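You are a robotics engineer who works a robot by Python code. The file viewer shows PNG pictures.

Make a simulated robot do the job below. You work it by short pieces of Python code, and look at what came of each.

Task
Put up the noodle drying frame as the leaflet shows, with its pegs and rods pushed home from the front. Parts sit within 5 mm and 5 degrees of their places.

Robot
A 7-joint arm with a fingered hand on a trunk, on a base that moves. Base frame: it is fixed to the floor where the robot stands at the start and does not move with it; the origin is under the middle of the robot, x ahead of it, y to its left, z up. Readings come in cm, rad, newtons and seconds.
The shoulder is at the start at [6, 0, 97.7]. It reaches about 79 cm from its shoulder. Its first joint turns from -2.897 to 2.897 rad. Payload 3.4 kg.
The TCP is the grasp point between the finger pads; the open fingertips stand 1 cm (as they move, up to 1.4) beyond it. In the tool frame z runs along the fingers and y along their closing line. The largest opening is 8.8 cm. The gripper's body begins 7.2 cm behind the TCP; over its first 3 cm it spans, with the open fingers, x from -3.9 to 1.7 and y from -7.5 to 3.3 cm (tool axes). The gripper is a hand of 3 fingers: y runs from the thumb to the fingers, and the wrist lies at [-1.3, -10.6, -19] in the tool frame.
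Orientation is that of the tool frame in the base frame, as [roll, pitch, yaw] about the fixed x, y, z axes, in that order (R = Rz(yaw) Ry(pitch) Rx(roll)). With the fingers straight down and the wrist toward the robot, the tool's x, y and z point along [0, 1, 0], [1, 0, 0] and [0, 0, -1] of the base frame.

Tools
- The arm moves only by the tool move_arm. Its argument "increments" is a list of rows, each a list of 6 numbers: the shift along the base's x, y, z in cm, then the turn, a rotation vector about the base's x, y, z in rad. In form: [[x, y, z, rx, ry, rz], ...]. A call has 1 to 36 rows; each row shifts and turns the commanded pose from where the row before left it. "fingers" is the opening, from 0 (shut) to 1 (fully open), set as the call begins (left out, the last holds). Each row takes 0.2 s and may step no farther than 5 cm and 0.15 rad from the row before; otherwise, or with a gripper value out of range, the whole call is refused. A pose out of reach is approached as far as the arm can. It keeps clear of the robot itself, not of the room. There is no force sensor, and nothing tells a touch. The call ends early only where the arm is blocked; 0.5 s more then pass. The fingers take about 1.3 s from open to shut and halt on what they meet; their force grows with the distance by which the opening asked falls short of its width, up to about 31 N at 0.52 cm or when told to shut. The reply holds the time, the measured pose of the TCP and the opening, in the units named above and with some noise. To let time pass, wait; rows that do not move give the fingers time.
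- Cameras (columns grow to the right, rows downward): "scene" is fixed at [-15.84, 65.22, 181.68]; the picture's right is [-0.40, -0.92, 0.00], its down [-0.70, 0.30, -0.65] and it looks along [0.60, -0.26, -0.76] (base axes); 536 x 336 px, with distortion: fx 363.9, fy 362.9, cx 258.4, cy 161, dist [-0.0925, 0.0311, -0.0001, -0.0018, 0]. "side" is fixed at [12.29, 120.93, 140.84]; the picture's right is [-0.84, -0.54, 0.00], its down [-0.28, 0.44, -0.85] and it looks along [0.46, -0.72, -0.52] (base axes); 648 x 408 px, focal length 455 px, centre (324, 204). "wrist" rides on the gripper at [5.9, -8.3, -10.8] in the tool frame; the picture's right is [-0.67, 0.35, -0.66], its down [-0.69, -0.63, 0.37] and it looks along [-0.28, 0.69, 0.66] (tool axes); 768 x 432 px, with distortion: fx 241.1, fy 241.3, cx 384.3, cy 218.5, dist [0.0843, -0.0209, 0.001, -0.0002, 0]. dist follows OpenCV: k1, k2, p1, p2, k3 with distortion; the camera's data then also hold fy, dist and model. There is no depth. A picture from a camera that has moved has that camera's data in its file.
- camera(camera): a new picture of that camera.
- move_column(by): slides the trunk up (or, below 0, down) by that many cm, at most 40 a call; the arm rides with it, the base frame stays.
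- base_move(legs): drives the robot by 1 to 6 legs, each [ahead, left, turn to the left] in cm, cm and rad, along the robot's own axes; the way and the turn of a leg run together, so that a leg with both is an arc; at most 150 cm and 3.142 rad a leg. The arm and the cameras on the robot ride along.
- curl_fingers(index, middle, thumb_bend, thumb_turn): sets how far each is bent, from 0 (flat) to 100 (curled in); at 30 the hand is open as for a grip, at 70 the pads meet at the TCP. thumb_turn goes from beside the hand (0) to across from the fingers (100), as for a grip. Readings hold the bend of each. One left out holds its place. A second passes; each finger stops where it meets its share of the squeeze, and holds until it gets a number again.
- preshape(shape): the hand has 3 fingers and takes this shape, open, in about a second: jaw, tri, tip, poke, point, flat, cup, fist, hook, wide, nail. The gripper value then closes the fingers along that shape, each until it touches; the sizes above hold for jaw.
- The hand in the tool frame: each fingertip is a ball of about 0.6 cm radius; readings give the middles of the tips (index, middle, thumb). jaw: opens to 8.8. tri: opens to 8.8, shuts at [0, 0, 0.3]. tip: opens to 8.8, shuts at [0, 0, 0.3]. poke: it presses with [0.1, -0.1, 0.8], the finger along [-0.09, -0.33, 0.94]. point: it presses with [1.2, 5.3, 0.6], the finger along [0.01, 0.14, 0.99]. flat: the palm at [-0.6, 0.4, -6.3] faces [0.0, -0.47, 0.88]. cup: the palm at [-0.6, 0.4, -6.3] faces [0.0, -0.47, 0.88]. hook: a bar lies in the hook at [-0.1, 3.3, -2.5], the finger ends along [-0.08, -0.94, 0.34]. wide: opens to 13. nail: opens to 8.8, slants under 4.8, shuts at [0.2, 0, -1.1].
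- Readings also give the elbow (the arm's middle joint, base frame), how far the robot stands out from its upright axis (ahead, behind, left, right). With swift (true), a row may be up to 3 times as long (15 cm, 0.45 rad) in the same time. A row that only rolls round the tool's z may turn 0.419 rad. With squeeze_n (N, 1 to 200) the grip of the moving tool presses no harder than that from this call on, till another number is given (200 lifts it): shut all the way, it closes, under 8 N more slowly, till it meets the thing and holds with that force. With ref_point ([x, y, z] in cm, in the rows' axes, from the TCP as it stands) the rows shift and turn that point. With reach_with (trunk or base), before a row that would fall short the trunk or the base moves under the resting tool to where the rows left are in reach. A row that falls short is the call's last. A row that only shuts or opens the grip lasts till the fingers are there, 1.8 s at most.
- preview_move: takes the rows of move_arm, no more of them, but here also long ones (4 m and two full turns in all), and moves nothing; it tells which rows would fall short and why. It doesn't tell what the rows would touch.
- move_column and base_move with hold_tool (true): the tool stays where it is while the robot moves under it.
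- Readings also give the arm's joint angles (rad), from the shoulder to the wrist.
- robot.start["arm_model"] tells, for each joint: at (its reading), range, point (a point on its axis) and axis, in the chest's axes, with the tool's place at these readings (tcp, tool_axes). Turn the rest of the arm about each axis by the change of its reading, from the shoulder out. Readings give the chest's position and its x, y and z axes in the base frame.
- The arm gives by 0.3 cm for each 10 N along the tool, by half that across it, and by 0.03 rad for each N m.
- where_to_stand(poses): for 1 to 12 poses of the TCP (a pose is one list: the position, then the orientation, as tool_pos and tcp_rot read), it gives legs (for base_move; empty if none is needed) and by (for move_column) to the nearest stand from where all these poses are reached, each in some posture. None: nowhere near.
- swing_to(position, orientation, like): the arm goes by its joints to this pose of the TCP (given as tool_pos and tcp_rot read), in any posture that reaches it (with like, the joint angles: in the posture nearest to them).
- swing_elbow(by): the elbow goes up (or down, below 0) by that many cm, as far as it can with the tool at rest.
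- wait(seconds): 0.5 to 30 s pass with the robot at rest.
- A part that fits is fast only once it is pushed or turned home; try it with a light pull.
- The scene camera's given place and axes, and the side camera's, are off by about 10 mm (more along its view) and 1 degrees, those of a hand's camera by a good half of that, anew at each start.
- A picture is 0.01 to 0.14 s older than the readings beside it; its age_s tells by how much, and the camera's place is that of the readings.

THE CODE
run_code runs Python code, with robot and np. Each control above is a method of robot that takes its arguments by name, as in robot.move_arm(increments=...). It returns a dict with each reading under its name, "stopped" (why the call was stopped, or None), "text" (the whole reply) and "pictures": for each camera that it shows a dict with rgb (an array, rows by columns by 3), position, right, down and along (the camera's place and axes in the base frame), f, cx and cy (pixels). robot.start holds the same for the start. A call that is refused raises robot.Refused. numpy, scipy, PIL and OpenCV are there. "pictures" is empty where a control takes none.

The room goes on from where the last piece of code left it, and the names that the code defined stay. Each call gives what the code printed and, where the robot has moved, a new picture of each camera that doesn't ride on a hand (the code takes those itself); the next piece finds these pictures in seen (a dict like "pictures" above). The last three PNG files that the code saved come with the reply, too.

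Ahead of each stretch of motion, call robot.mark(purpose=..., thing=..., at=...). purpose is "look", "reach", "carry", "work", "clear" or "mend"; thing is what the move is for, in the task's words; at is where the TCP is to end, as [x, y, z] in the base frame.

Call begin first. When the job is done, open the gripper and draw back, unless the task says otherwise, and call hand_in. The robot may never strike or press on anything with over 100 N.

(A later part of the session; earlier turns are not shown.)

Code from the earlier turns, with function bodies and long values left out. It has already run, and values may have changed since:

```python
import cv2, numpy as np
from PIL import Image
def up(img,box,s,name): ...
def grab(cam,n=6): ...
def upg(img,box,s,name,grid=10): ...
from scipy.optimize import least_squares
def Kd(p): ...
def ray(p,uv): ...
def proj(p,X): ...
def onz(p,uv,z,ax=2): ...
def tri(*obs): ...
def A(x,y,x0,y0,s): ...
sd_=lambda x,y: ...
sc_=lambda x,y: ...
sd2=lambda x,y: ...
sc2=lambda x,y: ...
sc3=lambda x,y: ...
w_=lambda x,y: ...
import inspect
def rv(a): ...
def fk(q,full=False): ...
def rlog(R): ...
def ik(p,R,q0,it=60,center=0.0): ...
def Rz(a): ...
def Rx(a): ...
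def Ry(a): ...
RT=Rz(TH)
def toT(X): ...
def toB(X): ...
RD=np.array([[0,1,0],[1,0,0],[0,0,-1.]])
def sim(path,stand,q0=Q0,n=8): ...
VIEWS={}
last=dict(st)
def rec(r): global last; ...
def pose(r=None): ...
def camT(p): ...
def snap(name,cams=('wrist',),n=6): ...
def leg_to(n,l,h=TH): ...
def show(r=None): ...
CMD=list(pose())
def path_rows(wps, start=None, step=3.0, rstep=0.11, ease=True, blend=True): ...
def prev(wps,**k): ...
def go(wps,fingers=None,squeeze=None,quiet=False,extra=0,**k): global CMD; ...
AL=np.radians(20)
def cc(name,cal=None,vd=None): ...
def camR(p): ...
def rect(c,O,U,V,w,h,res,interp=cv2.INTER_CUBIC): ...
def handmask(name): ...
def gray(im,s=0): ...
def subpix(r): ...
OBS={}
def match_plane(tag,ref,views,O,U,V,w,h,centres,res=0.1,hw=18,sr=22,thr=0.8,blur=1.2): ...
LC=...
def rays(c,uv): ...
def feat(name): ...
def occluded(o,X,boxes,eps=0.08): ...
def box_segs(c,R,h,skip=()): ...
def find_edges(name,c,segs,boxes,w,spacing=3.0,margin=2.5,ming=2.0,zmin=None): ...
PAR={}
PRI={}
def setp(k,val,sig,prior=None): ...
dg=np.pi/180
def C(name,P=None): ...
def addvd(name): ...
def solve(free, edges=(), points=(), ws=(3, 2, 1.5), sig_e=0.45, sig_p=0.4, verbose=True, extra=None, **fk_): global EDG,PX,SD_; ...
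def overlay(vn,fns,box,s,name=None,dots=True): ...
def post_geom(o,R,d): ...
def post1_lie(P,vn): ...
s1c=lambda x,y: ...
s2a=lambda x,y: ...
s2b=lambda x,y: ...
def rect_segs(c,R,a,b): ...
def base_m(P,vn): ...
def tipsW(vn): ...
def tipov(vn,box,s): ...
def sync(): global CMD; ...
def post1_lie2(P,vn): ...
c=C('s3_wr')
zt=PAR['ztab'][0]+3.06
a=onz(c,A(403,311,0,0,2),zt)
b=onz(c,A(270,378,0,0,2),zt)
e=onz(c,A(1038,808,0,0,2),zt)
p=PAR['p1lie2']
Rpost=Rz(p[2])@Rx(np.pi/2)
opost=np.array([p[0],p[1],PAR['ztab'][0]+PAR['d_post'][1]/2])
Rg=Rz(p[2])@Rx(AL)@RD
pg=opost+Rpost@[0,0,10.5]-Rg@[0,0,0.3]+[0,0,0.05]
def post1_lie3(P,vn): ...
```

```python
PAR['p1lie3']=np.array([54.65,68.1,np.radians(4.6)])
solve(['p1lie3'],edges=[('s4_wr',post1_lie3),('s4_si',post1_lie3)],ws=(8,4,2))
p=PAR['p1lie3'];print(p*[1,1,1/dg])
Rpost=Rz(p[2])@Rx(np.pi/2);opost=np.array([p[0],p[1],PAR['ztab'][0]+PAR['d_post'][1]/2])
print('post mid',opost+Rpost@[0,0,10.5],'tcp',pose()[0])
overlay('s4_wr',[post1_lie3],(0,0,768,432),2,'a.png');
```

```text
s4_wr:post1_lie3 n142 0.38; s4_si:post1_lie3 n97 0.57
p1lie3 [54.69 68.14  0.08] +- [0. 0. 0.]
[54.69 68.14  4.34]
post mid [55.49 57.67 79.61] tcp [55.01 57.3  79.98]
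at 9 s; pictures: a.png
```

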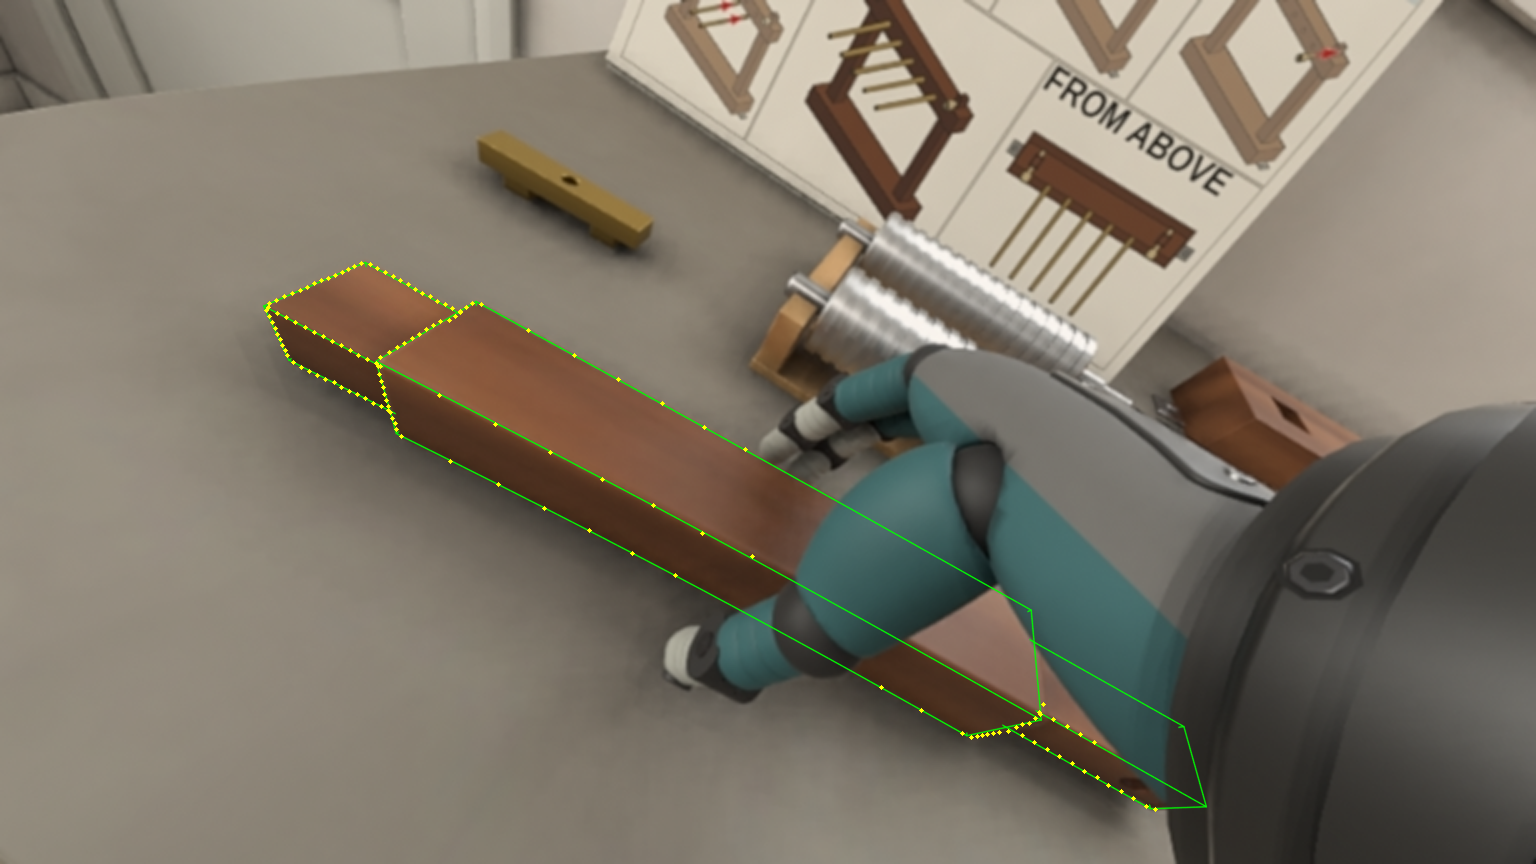

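```python
robot.mark(purpose='reach',thing='left post',at=toB([55.45,57.45,79.98]).tolist())
sync()
Rg=Rz(4*dg)@Rx(AL)@RD
go([((55.45,57.45,79.98),Rg)],step=0.3,fingers=0.0,extra=4)
print(last['fingertips'],last['bend'])
snap('s5',('wrist','side'))
def T6(x): return np.array(x[:3]),rv(x[3:])
def inhand(key,vn,P=None):
    P=P or PAR;p,R=VIEWS[vn]['tool'] if isinstance(vn,str) else vn
    if isinstance(vn,str) and 'vd_'+vn in P:
        e=P['vd_'+vn];p=p+e[:3];R=rv(e[3:])@R
    x=P[key];return p+R@x[:3],R@rv(x[3:])@HR[key]
HR={}
def set_inhand(key,o,Ro,tool=None,sig=None):
    p,R=tool or pose();HR[key]=R.T@Ro;setp(key,np.r_[R.T@(o-p),0,0,0],np.array([1,1,1,.1,.1,.1]) if sig is None else sig)
def mk(key,geom,dkey):
    def f(P,vn): return geom(*inhand(key,vn,P),P[dkey])
    f.__name__=key;return f
set_inhand('h5',opost,Rpost);h5=mk('h5',post_geom,'d_post')
solve(['h5'],edges=[('s5_wr',h5),('s5_si',h5)],ws=(8,4,2))
overlay('s5_wr',[h5],(0,0,768,432),2,'a.png');
```

```text
stopped None t 10.7 T pos [55.46 57.46 80.04] rv vs RD [19.86  1.03  4.1 ] grip 2.93 q [-1.616, 0.522, -0.726, 2.086, -0.929, 0.035, 2.04] base [19.89 19.97] 0.236 chest z 97.71
   meas-cmd [0.01 0.01 0.06] [-0.14  0.29  0.2 ]
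[[0.58, 1.82, 0.43], [-0.87, 1.9, 0.45], [0.04, -2.54, 0.18]] [58.0, 58.0, 54.0, 100.0]
s5_wr:h5 n156 0.30; s5_si:h5 n98 0.88
h5 [ 9.93 -0.04  4.01 -0.2  -0.25 -0.04] +- [0.01 0.01 0.01 0.13 0.06 0.05]
at 11 s; pictures: scene, side, a.png
```

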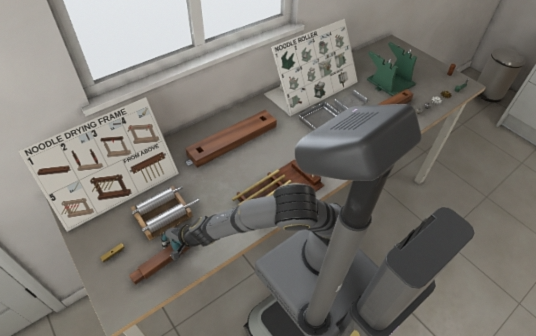

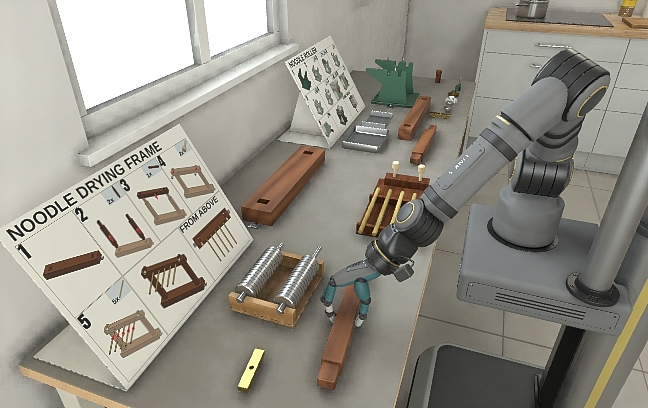

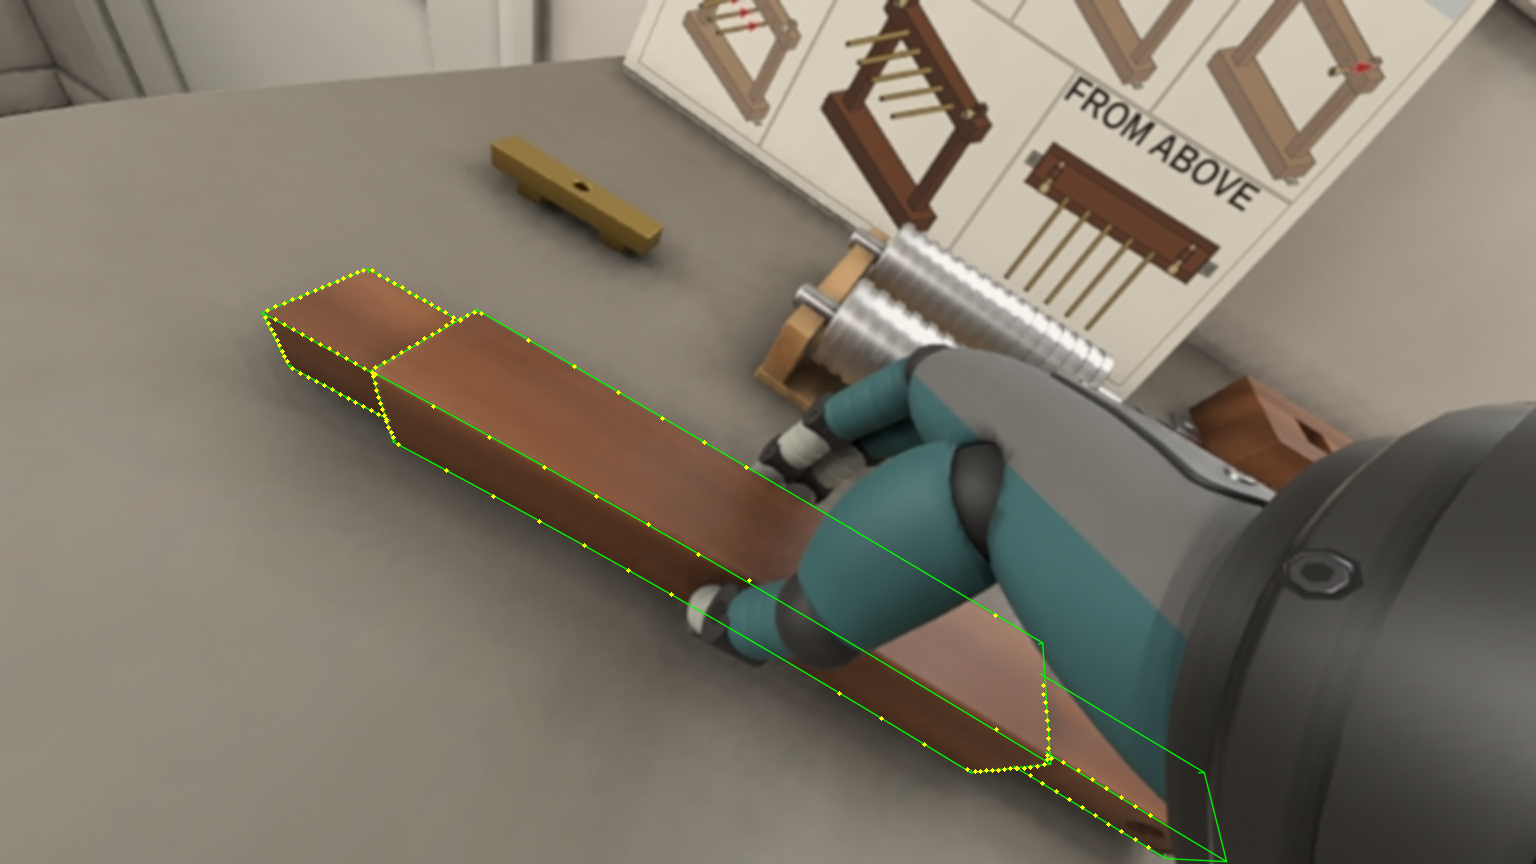

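```python
Lp=np.array([PX[k] for k in PX if k[0]=='L']);print('leaflet l range',Lp[:,1].min(),'n(z)',np.polyfit(Lp[:,2],Lp[:,0],1))
def tool_for(key,o,Ro):
    x=PAR[key];Rh=rv(x[3:])@HR[key];R=Ro@Rh.T;return np.array(o)-R@x[:3],R
def mort(s):
    p=PAR['base'];d=PAR['d_base'];return np.array([p[0],p[1],PAR['ztab'][0]+d[2]])+Rz(p[2])@[0,s*d[3],0],Rz(p[2])
m,Rm=mort(1)
pe,Re=tool_for('h5',m+[0,0,3.2+4],Rm);print(m,pe)
sync();p0,R0c=CMD
Rmid=rv(rlog(Re@R0c.T)*0.7)@R0c
wps=[(p0+[0,0,9],R0c),((68,41,102),Rmid),(pe+[-4,1,1.5],Re),(pe,Re)]
prev(wps)
robot.mark(purpose='carry',thing='left post',at=toB(pe-[0,0,7.2]).tolist())
go(wps,step=2.8)
print(last['fingertips'])
snap('s6',('wrist','side','scene'))
set_inhand('h6',*inhand('h5','s6_wr'));h6=mk('h6',post_geom,'d_post')
overlay('s6_wr',[h6,base_m],(0,0,768,432),2,'a.png',dots=False);
```

```text
leaflet l range 42.563827708203796 n(z) [ 0.58 37.33]
[85.71 29.1  82.04] [85.73 29.46 99.94]
22 rows; every row is in reach
stopped None t 16.0 T pos [85.99 29.51 99.96] rv vs RD [-69.61   0.67  -0.38] grip 2.03 q [-0.578, 1.206, -0.459, 0.382, -0.848, 1.34, 0.126] base [19.89 19.97] 0.236 chest z 97.69
   meas-cmd [0.26 0.06 0.02] [ 0.25  0.42 -0.14]
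[[0.63, 1.71, 0.34], [-0.83, 1.83, 0.4], [0.09, -2.31, 0.28]]
at 16 s; pictures: scene, side, a.png
```

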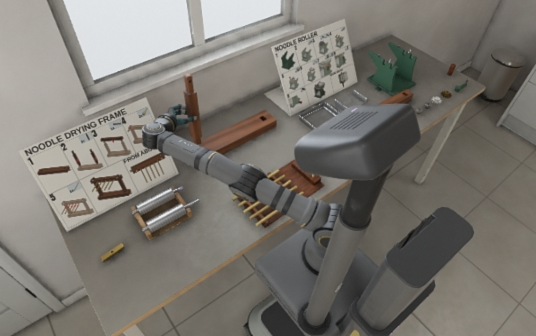

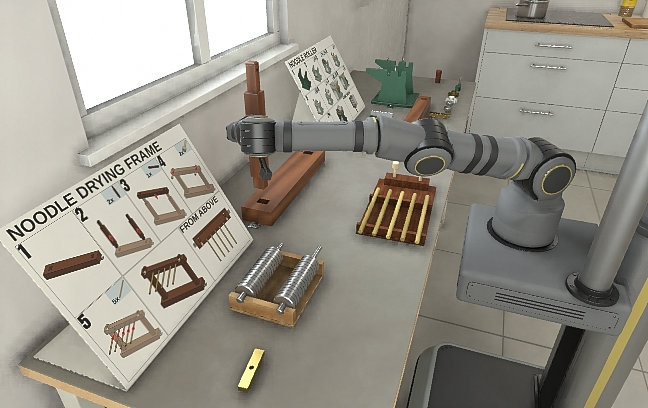

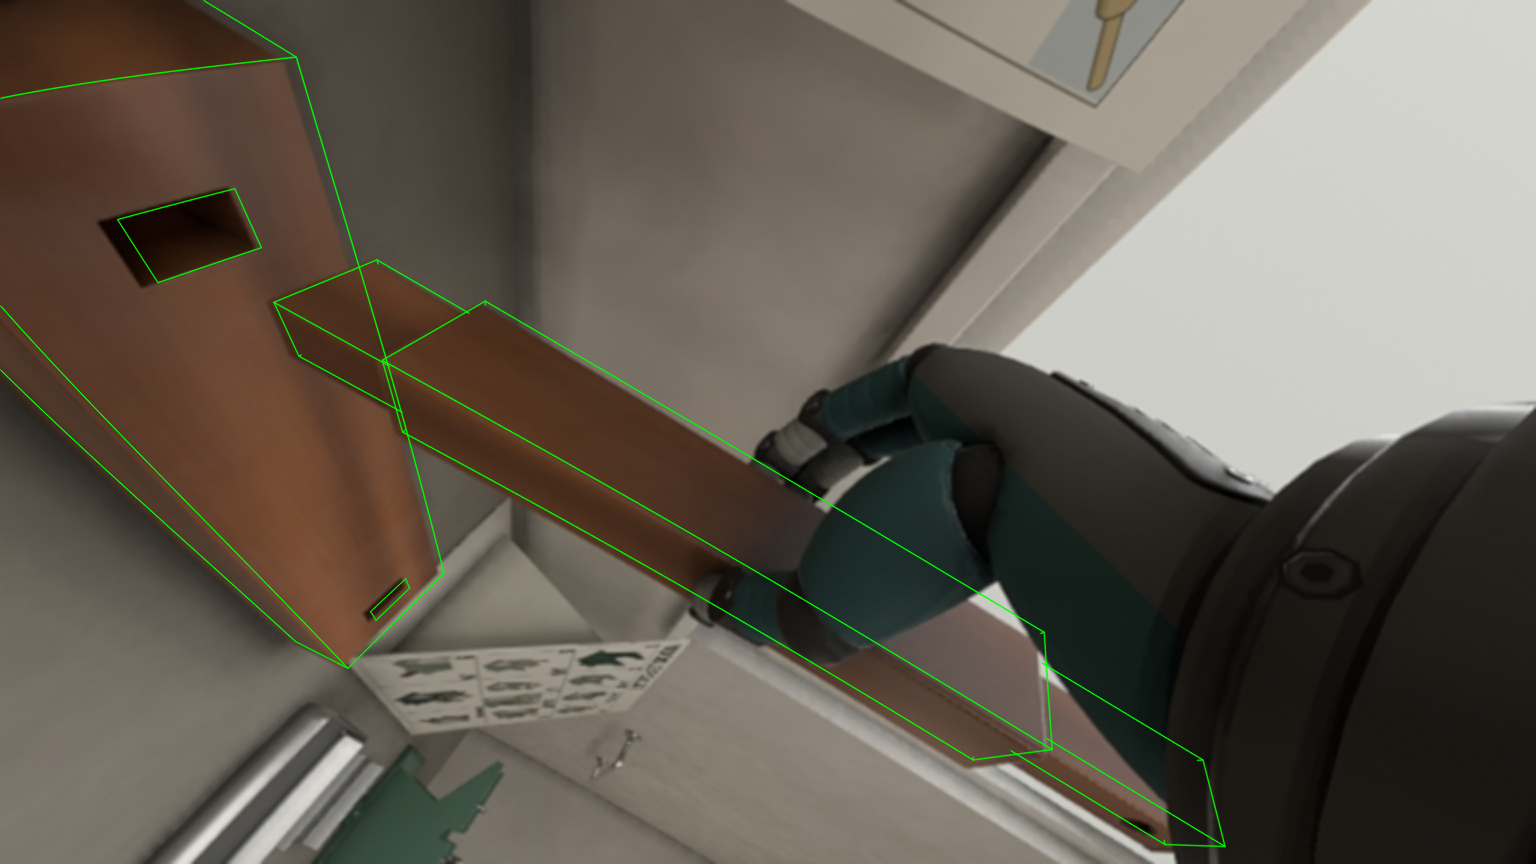

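```python
# refit leaflet plane and re-match
nrm_=np.linalg.svd(Lp-Lp.mean(0))[2][2];print(nrm_)
LU=np.cross(nrm_,[0,0,1]);LU*=-np.sign(LU[1]);LU/=np.linalg.norm(LU);LV=np.cross(nrm_,LU);LV*=-np.sign(LV[2])
L0=PX['L0'];LO2=L0-6.0*LU-3.2*LV
LC2=[(int(round((PX[f'L{i}']-LO2)@LU*10)),int(round((PX[f'L{i}']-LO2)@LV*10))) for i in range(len(LC))]
for k in list(OBS):
    if k[0]=='L': del OBS[k]
match_plane('L','s0_si',['s0_wr','s1_wr','s2_wr','s3_wr','s4_wr','s5_wr','s0_sc'],LO2,LU,LV,47,34,LC2,sr=8)
OBS['brass']['s3_wr']=A(536,175,0,0,2);OBS['brass']['s4_wr']=A(570,180,0,0,2);OBS['brass']['s5_wr']=A(582,186,0,0,2)
VIEWS['s6_si']['excl']=[[(222,112),(470,112),(470,182),(350,152),(274,157),(274,185),(256,185),(255,160),(222,150)]]
VIEWS['s6_sc']['excl']=[[(140,120),(165,102),(192,102),(194,125),(175,135),(270,175),(250,205),(140,150)]]
for n in('s3','s4','s5'): VIEWS[n+'_si']['excl']=[[(312,275),(370,250),(420,240),(400,300),(378,335),(358,335),(356,296),(340,296),(334,325),(312,325)]]
for n in('s3','s4','s5','s6'): addvd(n+'_wr')
def base_h6(P,vn):
    s,b=base_m(P,vn);return s,b+h6(P,vn)[1]
solve(['h6'],edges=[('s6_wr',h6)],ws=(5,3),verbose=False)
ED=[(v,post1_lie) for v in('s0_wr','s1_wr','s2_wr','s0_si','s0_sc')]+[(v,base_m) for v in('s0_wr','s0_si','s0_sc','s3_wr','s4_wr')]+[('s6_wr',base_h6),('s6_wr',h6),('s6_si',h6),('s6_sc',h6),('s4_wr',post1_lie3),('s4_si',post1_lie3)]
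FREE=['wrist','scene','side','ztab','p1lie','p1lie3','d_post','base','d_base','h6']+[k for k in PAR if k.startswith('vd_')]
PTS=[k for k,v in OBS.items() if len(v)>1]
import time;t=time.time()
solve(FREE,edges=ED,points=PTS,ws=(7,3,1.5),verbose=2);print(time.time()-t)
overlay('s6_wr',[h6,base_h6],(0,0,330,350),4,'a.png');
overlay('s6_si',[h6,base_h6],(215,50,340,235),6,'b.png');
```

```text
[ 0.86 -0.   -0.5 ]
s0_wr 0; s1_wr 0; s2_wr 0; s3_wr 0; s4_wr 2; s5_wr 0; s0_sc 0; s0_wr:post1_lie n130 0.19; s1_wr:post1_lie n54 0.17; s2_wr:post1_lie n163 0.17; s0_si:post1_lie n103 0.23; s0_sc:post1_lie n76 0.17; s0_wr:base_m n39 0.13; s0_si:base_m n84 0.15; s0_sc:base_m n57 0.17; s3_wr:base_m n50 0.25; s4_wr:base_m n52 0.32; s6_wr:base_h6 n138 0.13; s6_wr:h6 n158 0.25; s6_si:h6 n54 0.22; s6_sc:h6 n44 0.15; s4_wr:post1_lie3 n144 0.19; s4_si:post1_lie3 n60 0.23; s0_si:pts n24 0.32; s0_sc:pts n20 0.34; s0_wr:pts n10 0.29; s1_wr:pts n6 0.45; s2_wr:pts n8 0.72; s3_wr:pts n2 0.41; s4_wr:pts n6 0.50; s5_wr:pts n2 0.24
wrist [ 0.45 -0.28 -0.25 -0.12  0.1   0.52] +- [0.09 0.13 0.13 0.05 0.05 0.05]
scene [ 0.21  0.81 -1.18  0.89  0.75 -0.  ] +- [0.27 0.38 0.2  0.15 0.12 0.08]
side [ 0.2   0.09  1.54 -0.16  0.15 -0.13] +- [0.2  0.14 0.11 0.07 0.06 0.06]
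ztab [78.01] +- [0.04]
p1lie [56.13 66.61  0.04] +- [0.2  0.04 0.  ]
p1lie3 [54.61 67.78  0.08] +- [0.2  0.04 0.  ]
d_post [ 3.34  3.04 19.95  2.81  1.97  3.19  2.18  1.72  6.18] +- [0.01 0.01 0.03 0.01 0.01 0.01 0.01 0.02 0.02]
base [85.6  13.64 -0.  ] +- [0.2  0.09 0.  ]
d_base [ 7.99 38.02  3.92 15.02  2.9   2.07] +- [0.02 0.1  0.02 0.04 0.01 0.01]
h6 [ 9.65 -0.25  4.02  0.44  0.91  0.36] +- [0.04 0.2  0.04 0.15 0.1  0.08]
vd_s0_wr [ 0.02 -0.   -0.02  0.    0.06  0.  ] +- [0.03 0.03 0.03 0.04 0.04 0.04]
vd_s1_wr [-0.01  0.02 -0.01  0.03  0.01 -0.01] +- [0.03 0.03 0.03 0.05 0.05 0.05]
vd_s2_wr [-0.01 -0.01  0.04  0.02  0.02 -0.  ] +- [0.02 0.02 0.02 0.05 0.05 0.04]
vd_s3_wr [ 0.01 -0.04  0.02 -0.04 -0.05 -0.08] +- [0.02 0.03 0.02 0.05 0.05 0.04]
vd_s4_wr [ 0.    0.01 -0.04  0.01 -0.    0.04] +- [0.02 0.02 0.02 0.04 0.04 0.04]
vd_s5_wr [-0.01  0.01 -0.   -0.    0.    0.02] +- [0.03 0.03 0.03 0.06 0.06 0.05]
vd_s6_wr [-0.01  0.    0.02 -0.    0.02  0.03] +- [0.03 0.03 0.03 0.05 0.05 0.05]
28.232741117477417
at 16 s; pictures: a.png, b.png
```

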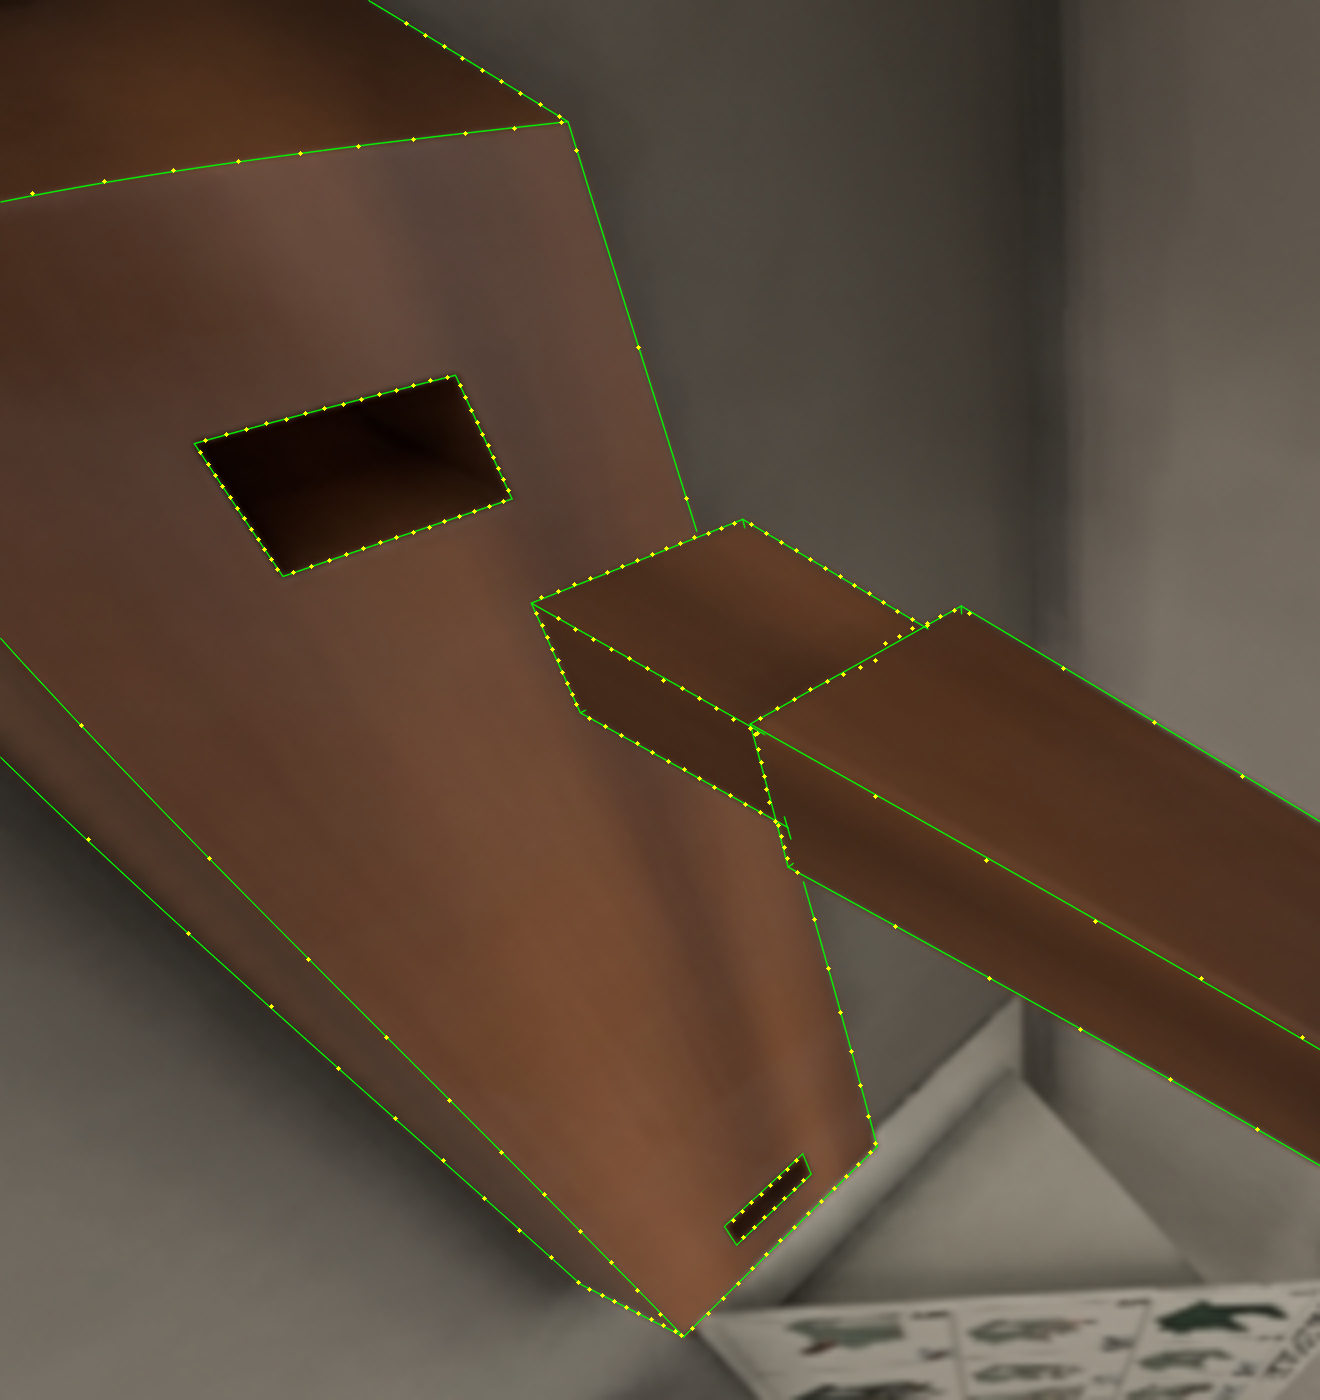

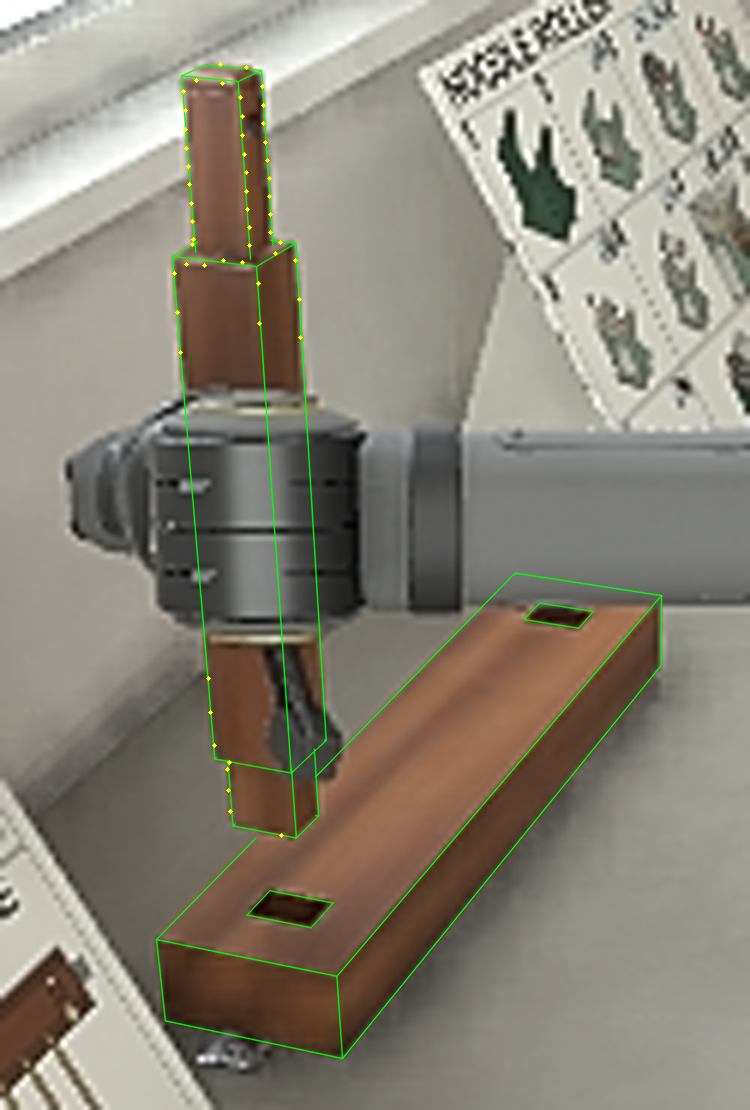

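```python
src=inspect.getsource if False else None
def match_plane(tag,ref,views,O,U,V,w,h,centres,res=0.1,hw=18,sr=22,thr=0.8,blur=1.2):
    O=np.array(O)
    rr,_=rect(C(ref),O,U,V,w,h,res);gr=gray(rr,blur)
    for i,(x,y) in enumerate(centres):
        OBS.setdefault(f'{tag}{i}',{})[ref]=proj(C(ref),O+x*res*U+y*res*V)[0]
    for n in views:
        c=C(n);im,uv=rect(c,O,U,V,w,h,res);g=gray(im,blur*.6)
        ok=cv2.remap(1-handmask(n),uv[...,0],uv[...,1],cv2.INTER_NEAREST);cnt=0
        for i,(x,y) in enumerate(centres):
            T=gr[y-hw:y+hw+1,x-hw:x+hw+1]
            x0,y0=max(0,x-hw-sr),max(0,y-hw-sr)
            S=g[y0:y+hw+sr+1,x0:x+hw+sr+1]
            s=subpix(cv2.matchTemplate(S,T,cv2.TM_CCOEFF_NORMED))
            OBS[f'{tag}{i}'].pop(n,None)
            if s is None or s[2]<thr: continue
            X,Y=s[0]+x0+hw,s[1]+y0+hw
            if ok[int(Y)-hw:int(Y)+hw+1,int(X)-hw:int(X)+hw+1].min()==0: continue
            OBS[f'{tag}{i}'][n]=proj(c,O+X*res*U+Y*res*V)[0];cnt+=1
        print(n,cnt,end='; ')
for k in list(OBS):
    if k[0]=='L': del OBS[k]
match_plane('L','s0_si',['s0_wr','s1_wr','s2_wr','s3_wr','s4_wr','s5_wr','s0_sc'],LO2,LU,LV,47,34,LC2,sr=12)
PTS=[k for k,v in OBS.items() if len(v)>1]
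solve(FREE,edges=ED,points=PTS,ws=(1.5,),verbose=1)
def rel(key,vn,s):
    o,R=inhand(key,vn);m,Rm=mort(s)
    print('tip-mortise',o+R@[0,0,-3.2]-m,'tilt deg',np.degrees(rlog(R@Rm.T)))
rel('h6','s6_wr',1)
print(PAR['base']*[1,1,1/dg])
```

```text
s0_wr 12; s1_wr 26; s2_wr 23; s3_wr 12; s4_wr 13; s5_wr 14; s0_sc 40; s0_wr:post1_lie n130 0.19; s1_wr:post1_lie n53 0.17; s2_wr:post1_lie n164 0.18; s0_si:post1_lie n103 0.23; s0_sc:post1_lie n76 0.18; s0_wr:base_m n39 0.13; s0_si:base_m n84 0.16; s0_sc:base_m n56 0.14; s3_wr:base_m n50 0.19; s4_wr:base_m n52 0.28; s6_wr:base_h6 n138 0.13; s6_wr:h6 n157 0.25; s6_si:h6 n55 0.20; s6_sc:h6 n44 0.16; s4_wr:post1_lie3 n144 0.21; s4_si:post1_lie3 n60 0.26; s0_si:pts n100 0.06; s0_sc:pts n100 0.07; s0_wr:pts n34 0.14; s1_wr:pts n58 0.06; s2_wr:pts n54 0.08; s3_wr:pts n26 0.08; s4_wr:pts n28 0.14; s5_wr:pts n30 0.11
wrist [ 0.47 -0.27 -0.26 -0.08  0.1   0.55] +- [0.09 0.12 0.13 0.05 0.05 0.04]
scene [ 0.3   0.7  -1.28  0.85  0.7  -0.  ] +- [0.23 0.34 0.17 0.13 0.11 0.07]
side [ 0.15  0.15  1.59 -0.12  0.17 -0.17] +- [0.19 0.1  0.08 0.05 0.06 0.05]
ztab [78.04] +- [0.04]
p1lie [56.14 66.62  0.04] +- [0.19 0.04 0.  ]
p1lie3 [54.63 67.78  0.08] +- [0.19 0.04 0.  ]
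d_post [ 3.34  3.03 19.95  2.81  1.97  3.19  2.18  1.72  6.17] +- [0.01 0.01 0.03 0.01 0.01 0.01 0.01 0.02 0.02]
base [85.59 13.68 -0.  ] +- [0.19 0.09 0.  ]
d_base [ 7.99 37.98  3.93 15.01  2.9   2.07] +- [0.02 0.1  0.02 0.04 0.01 0.01]
h6 [ 9.65 -0.23  4.    0.41  0.91  0.38] +- [0.03 0.19 0.04 0.15 0.09 0.08]
tip-mortise [0.06 0.49 4.38] tilt deg [ 1.12  0.23 -0.61]
[85.59 13.68 -0.03]
at 16 s; pictures: none, as the robot has not moved
```

```python
def vtool(vn):
    p,R=VIEWS[vn]['tool'];e=PAR.get('vd_'+vn,np.zeros(6));return p+e[:3],rv(e[3:])@R
def delta_go(key,vn,o,Ro,**k):
    # move so that the held part comes to (o,Ro), as a change of the commanded pose
    p1,R1=tool_for(key,o,Ro);p0,R0_=vtool(vn)
    return go([(CMD[0]+p1-p0,R1@R0_.T@CMD[1])],**k)
m,Rm=mort(1)
delta_go('h6','s6_wr',m+[0,0,3.2+0.6],Rm,step=0.8)
def meas_post(name,pkey,s,excl=None,side=False):
    snap(name,('wrist','side'));vn=name+'_wr';addvd(vn);key='h'+name
    x=PAR[pkey];HR[key]=rv(x[3:])@HR[pkey];setp(key,np.r_[x[:3],0,0,0],np.array([.1,.1,.1,.02,.02,.02]))
    f=mk(key,post_geom,'d_post')
    def fp(P,v): 
        a,b=f(P,v);return a,b+base_m(P,v)[1]
    def fb(P,v):
        a,b=base_m(P,v);return a,b+f(P,v)[1]+[b_ for g in OCC for b_ in g(P,v)[1]]
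    solve([key,'vd_'+vn],edges=[(vn,fp),(vn,fb)],ws=(4,2,1.5),verbose=2)
    rel(key,vn,s)
    overlay(vn,[fp,fb],(40,40,400,330),4,'a.png')
    return key,vn
OCC=[]
key,vn=meas_post('s7','h6',1)
```

```text
stopped None t 17.8 T pos [85.73 29.3  96.04] rv vs RD [-70.99  -0.03  -0.29] grip 2.09 q [-0.654, 1.15, -0.497, 0.654, -0.892, 1.232, 0.295] base [19.89 19.97] 0.236 chest z 97.69
   meas-cmd [ 0.11  0.06 -0.12] [-0.01  0.16 -0.31]
s7_wr:fp n51 0.68; s7_wr:fb n136 0.23
hs7 [ 9.65 -0.25  3.9  -0.33 -0.27 -0.24] +- [0.01 0.01 0.03 0.39 0.15 0.15]
vd_s7_wr [-0.11 -0.11 -0.13 -0.1   0.12 -0.06] +- [0.01 0.01 0.01 0.02 0.05 0.02]
tip-mortise [-0.23 -0.1   0.35] tilt deg [-0.58 -0.05  0.15]
at 18 s; pictures: scene, side, a.png
```

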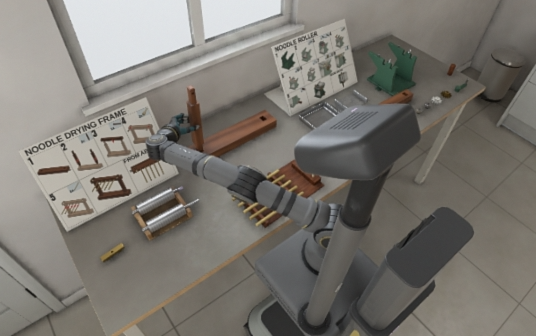

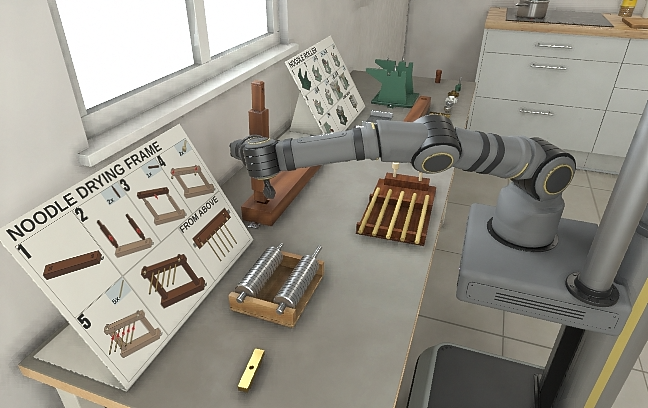

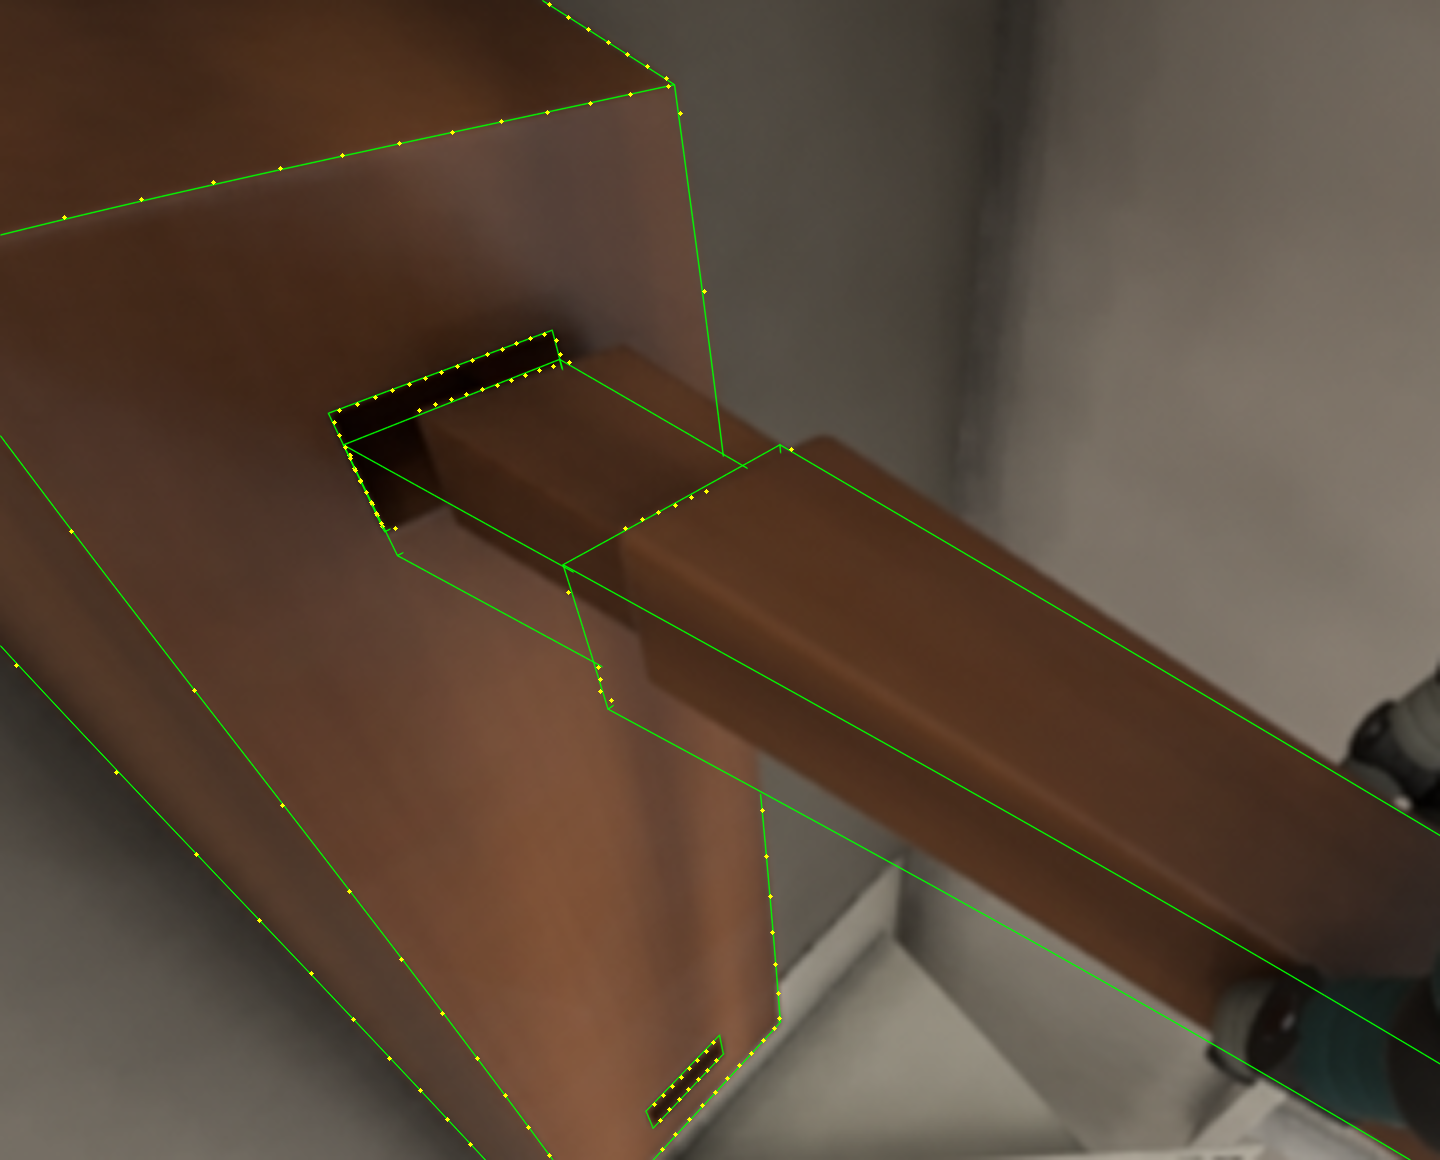

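```python
print(last['text'])
def pnp_init(key,vn,pairs):
    # pairs: (point in the part's frame, pixel)
    c=C(vn)
    def r(x):
        P=dict(PAR);P[key]=x;o,R=inhand(key,vn,P)
        return np.r_[np.concatenate([proj(c,o+R@np.array(a))[0]-b for a,b in pairs]),(x-PAR[key])/[1,1,1,.1,.1,.1]]
    PAR[key]=least_squares(r,PAR[key]).x;PRI[key]=(PAR[key].copy(),np.array([.3,.3,.3,.05,.05,.05]))
a_=lambda x,y:A(x,y,40,40,4)
pnp_init('hs7','s7_wr',[((-1.4,1,-3.2),a_(420,415)),((1.4,1,-3.2),a_(625,345)),((-1.4,-1,-3.2),a_(458,520)),((-1.67,1.52,0),a_(622,535)),((1.67,1.52,0),a_(825,434)),((-1.67,-1.52,0),a_(652,682))])
def fit_post(key,vn,s,ws=(4,2,1.5),more=()):
    f=mk(key,post_geom,'d_post')
    def fp(P,v): 
        a,b=f(P,v);return a,b+base_m(P,v)[1]
    def fb(P,v):
        a,b=base_m(P,v);return a,b+f(P,v)[1]+[b_ for g in OCC for b_ in g(P,v)[1]]
    solve([key,'vd_'+vn],edges=[(vn,fp),(vn,fb)]+[(m_,fp) for m_ in more],ws=ws,verbose=2)
    rel(key,vn,s)
    overlay(vn,[fp,fb],(40,20,640,432),2.5,'a.png')
    return fp,fb
fp7,fb7=fit_post('hs7','s7_wr',1)
overlay('s7_si',[fp7,fb7],(215,60,340,235),6,'b.png');
```

```text
time_s: 17.8
tool_pos: [76.94, 47.83, 96.04]
tcp_rot: [3.132, 1.239, 1.785]
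grip_width: 2.09
shape: jaw
bend: [59.0, 60.0, 55.0, 99.0]
fingertips: [[0.63, 1.71, 0.34], [-0.82, 1.69, 0.31], [0.33, -2.29, 0.35]]
joint angles: [-0.654, 1.15, -0.497, 0.654, -0.892, 1.232, 0.295]
elbow: [37.81, 43.85, 105.51]
joints allow a turn about the tool's z of: [0.524, -0.349]
trunk travel left (down, up): [-45.0, 14.0]
robot x, y, heading: [14.89, 23.93, 0.236]
stands out: [70.9, 27.7, 31.7, 28.0]
chest position: [14.79, 24.45, 97.69]
chest axes: [[0.9729, 0.2311, -0.0002], [-0.2311, 0.9729, -0.0011], [0.0, 0.0011, 1.0]]
s7_wr:fp n158 0.27; s7_wr:fb n140 0.23
hs7 [ 9.55  0.38  3.8  -0.06  0.23  2.87] +- [0.01 0.01 0.02 0.14 0.09 0.06]
vd_s7_wr [-0.11 -0.11 -0.14 -0.1   0.11 -0.06] +- [0.01 0.01 0.01 0.02 0.05 0.02]
tip-mortise [ 0.56 -0.01  0.47] tilt deg [-0.1  -2.91 -1.12]
at 18 s; pictures: a.png, b.png
```

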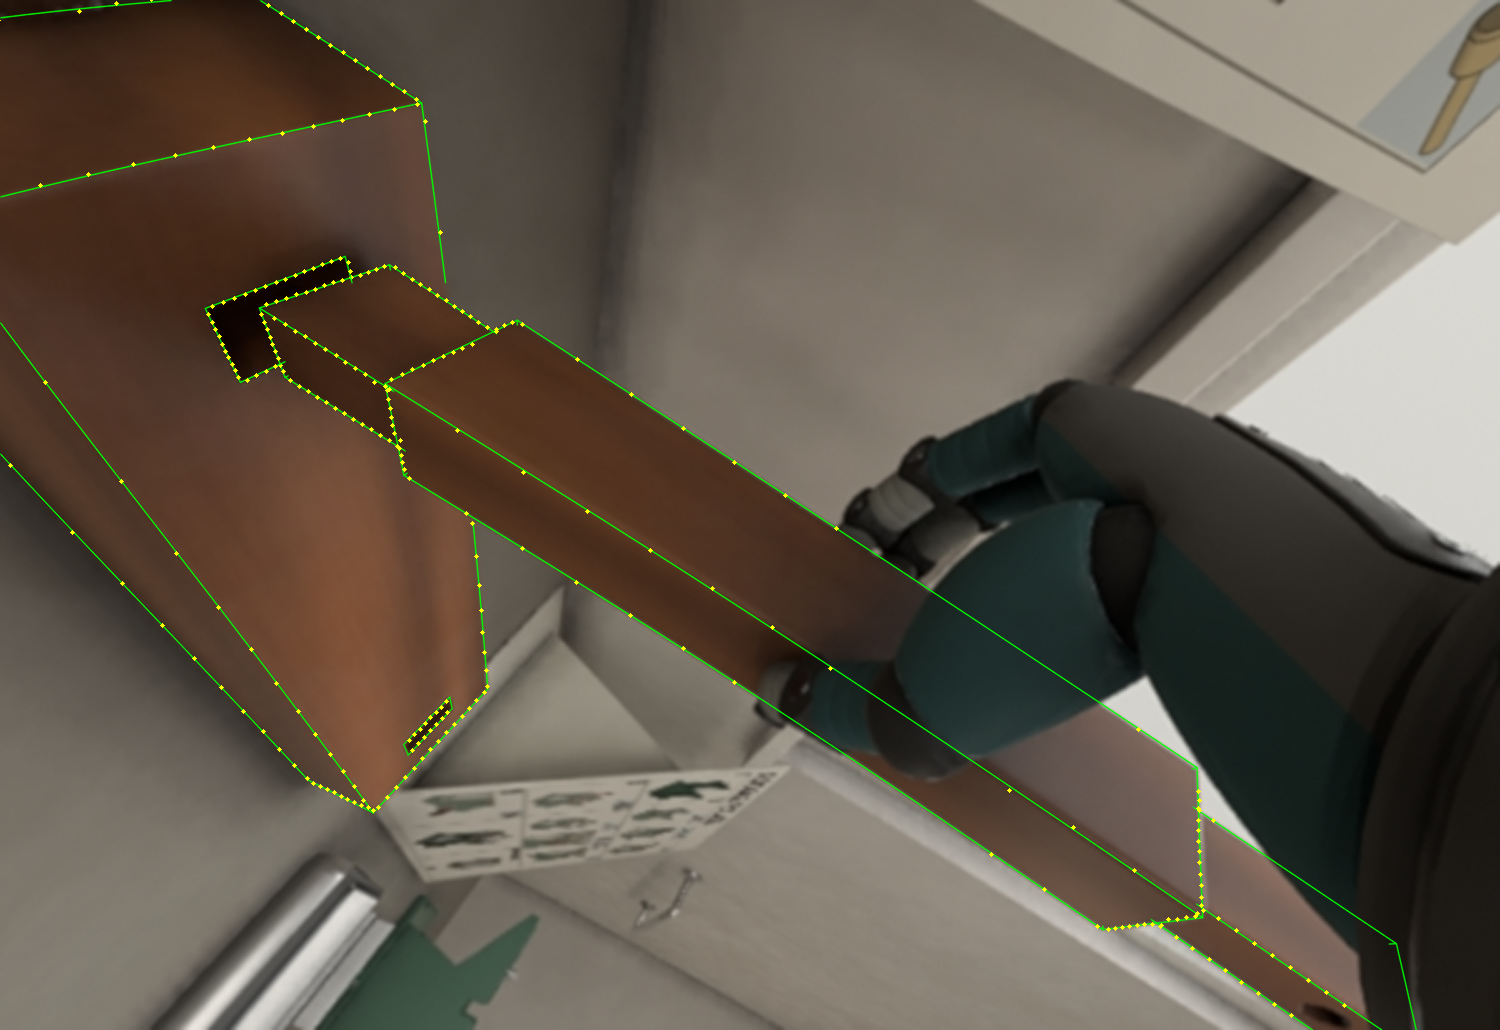

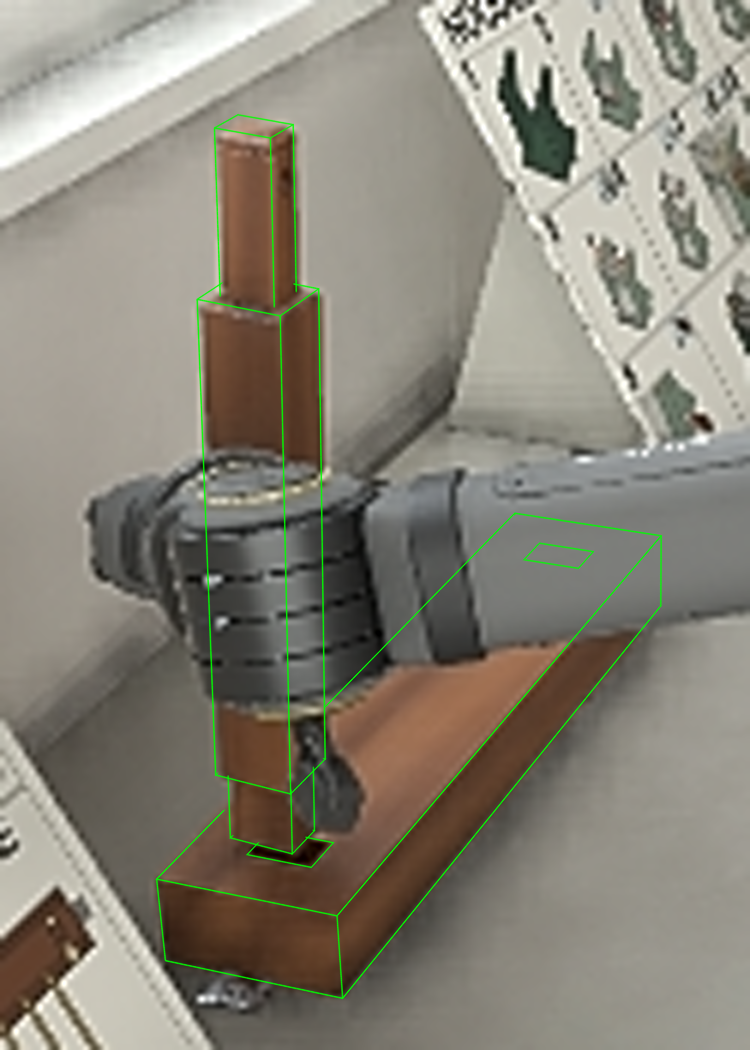

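```python
for n in('s0','s1','s2','s3','s4','s5','s6','s7'):
    v=VIEWS[n+'_wr'];p,R=v['tool'];print(n,R.T@(v['position']-p),np.degrees(rlog(R.T@v['_R'])),v['age_s'],v['read']['fingertips'],v['read']['grip_width'])
    pf,Rf=fk(np.array(v['read']['joint angles']));ca=np.array(v['read']['chest axes']).T
    print('    fk-read',toT(ca@pf+v['read']['chest position'])-p,np.degrees(rlog(RT.T@ca@Rf@R.T)))
w=robot.camera(camera='wrist');print(w['text'],camT(w['pictures']['wrist'])['position'],VIEWS['s7_wr']['position'])
d=np.abs(cv2.GaussianBlur(w['pictures']['wrist']['rgb'].astype(np.float32)-VIEWS['s7_wr']['rgb'],(0,0),1));Image.fromarray(np.clip(d*15,0,255).astype(np.uint8)).save('a.png')
```

```text
s0 [  5.76  -8.39 -10.89] [-41.42  46.84 130.82] 0.02 [[0.51, 4.94, 0.22], [-0.92, 5.05, 0.29], [0.06, -5.05, 0.07]] 8.74
    fk-read [ 0.01 -0.12  0.07] [ 0.17  0.07 -0.04]
s1 [  5.75  -8.49 -10.74] [-41.73  46.88 130.78] 0.042 [[0.51, 4.94, 0.22], [-0.92, 5.05, 0.29], [0.06, -5.05, 0.07]] 8.75
    fk-read [ 0.02 -0.31  0.04] [-0.04  0.04 -0.11]
s2 [  5.82  -8.33 -10.73] [-41.57  47.03 130.59] 0.035 [[0.49, 3.82, 0.38], [-0.83, 3.7, 0.41], [0.05, -3.76, 0.15]] 6.27
    fk-read [ 0.12 -0.21  0.15] [ 0.12 -0.07 -0.04]
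s3 [  5.9   -8.27 -10.78] [-41.47  46.8  130.88] 0.02 [[0.49, 3.82, 0.38], [-0.83, 3.7, 0.41], [-0.05, -4.19, 0.3]] 6.65
    fk-read [ 0.14 -0.17  0.15] [ 0.17  0.07 -0.12]
s4 [  5.9   -8.33 -10.83] [-41.49  46.88 130.89] 0.022 [[0.49, 3.82, 0.38], [-0.83, 3.7, 0.41], [0.01, -3.82, 0.32]] 6.46
    fk-read [ 0.09 -0.19  0.1 ] [ 0.09  0.08 -0.07]
s5 [  5.98  -8.19 -10.79] [-41.53  46.78 130.83] 0.04 [[0.58, 1.82, 0.43], [-0.87, 1.9, 0.45], [0.04, -2.54, 0.18]] 2.93
    fk-read [ 0.12 -0.06  0.15] [0.07 0.01 0.12]
s6 [  6.    -8.51 -10.66] [-41.77  46.66 130.78] 0.028 [[0.63, 1.71, 0.34], [-0.83, 1.83, 0.4], [0.09, -2.31, 0.28]] 2.03
    fk-read [0.15 0.06 0.  ] [-0.1   0.03  0.03]
s7 [  5.77  -8.42 -10.81] [-41.58  46.96 130.85] 0.029 [[0.63, 1.71, 0.34], [-0.82, 1.69, 0.31], [0.33, -2.29, 0.35]] 2.09
    fk-read [0.16 0.04 0.07] [ 0.16 -0.02  0.03]
taken [77.36 41.43 94.08] [77.36 41.43 94.08]
at 18 s; pictures: a.png
```

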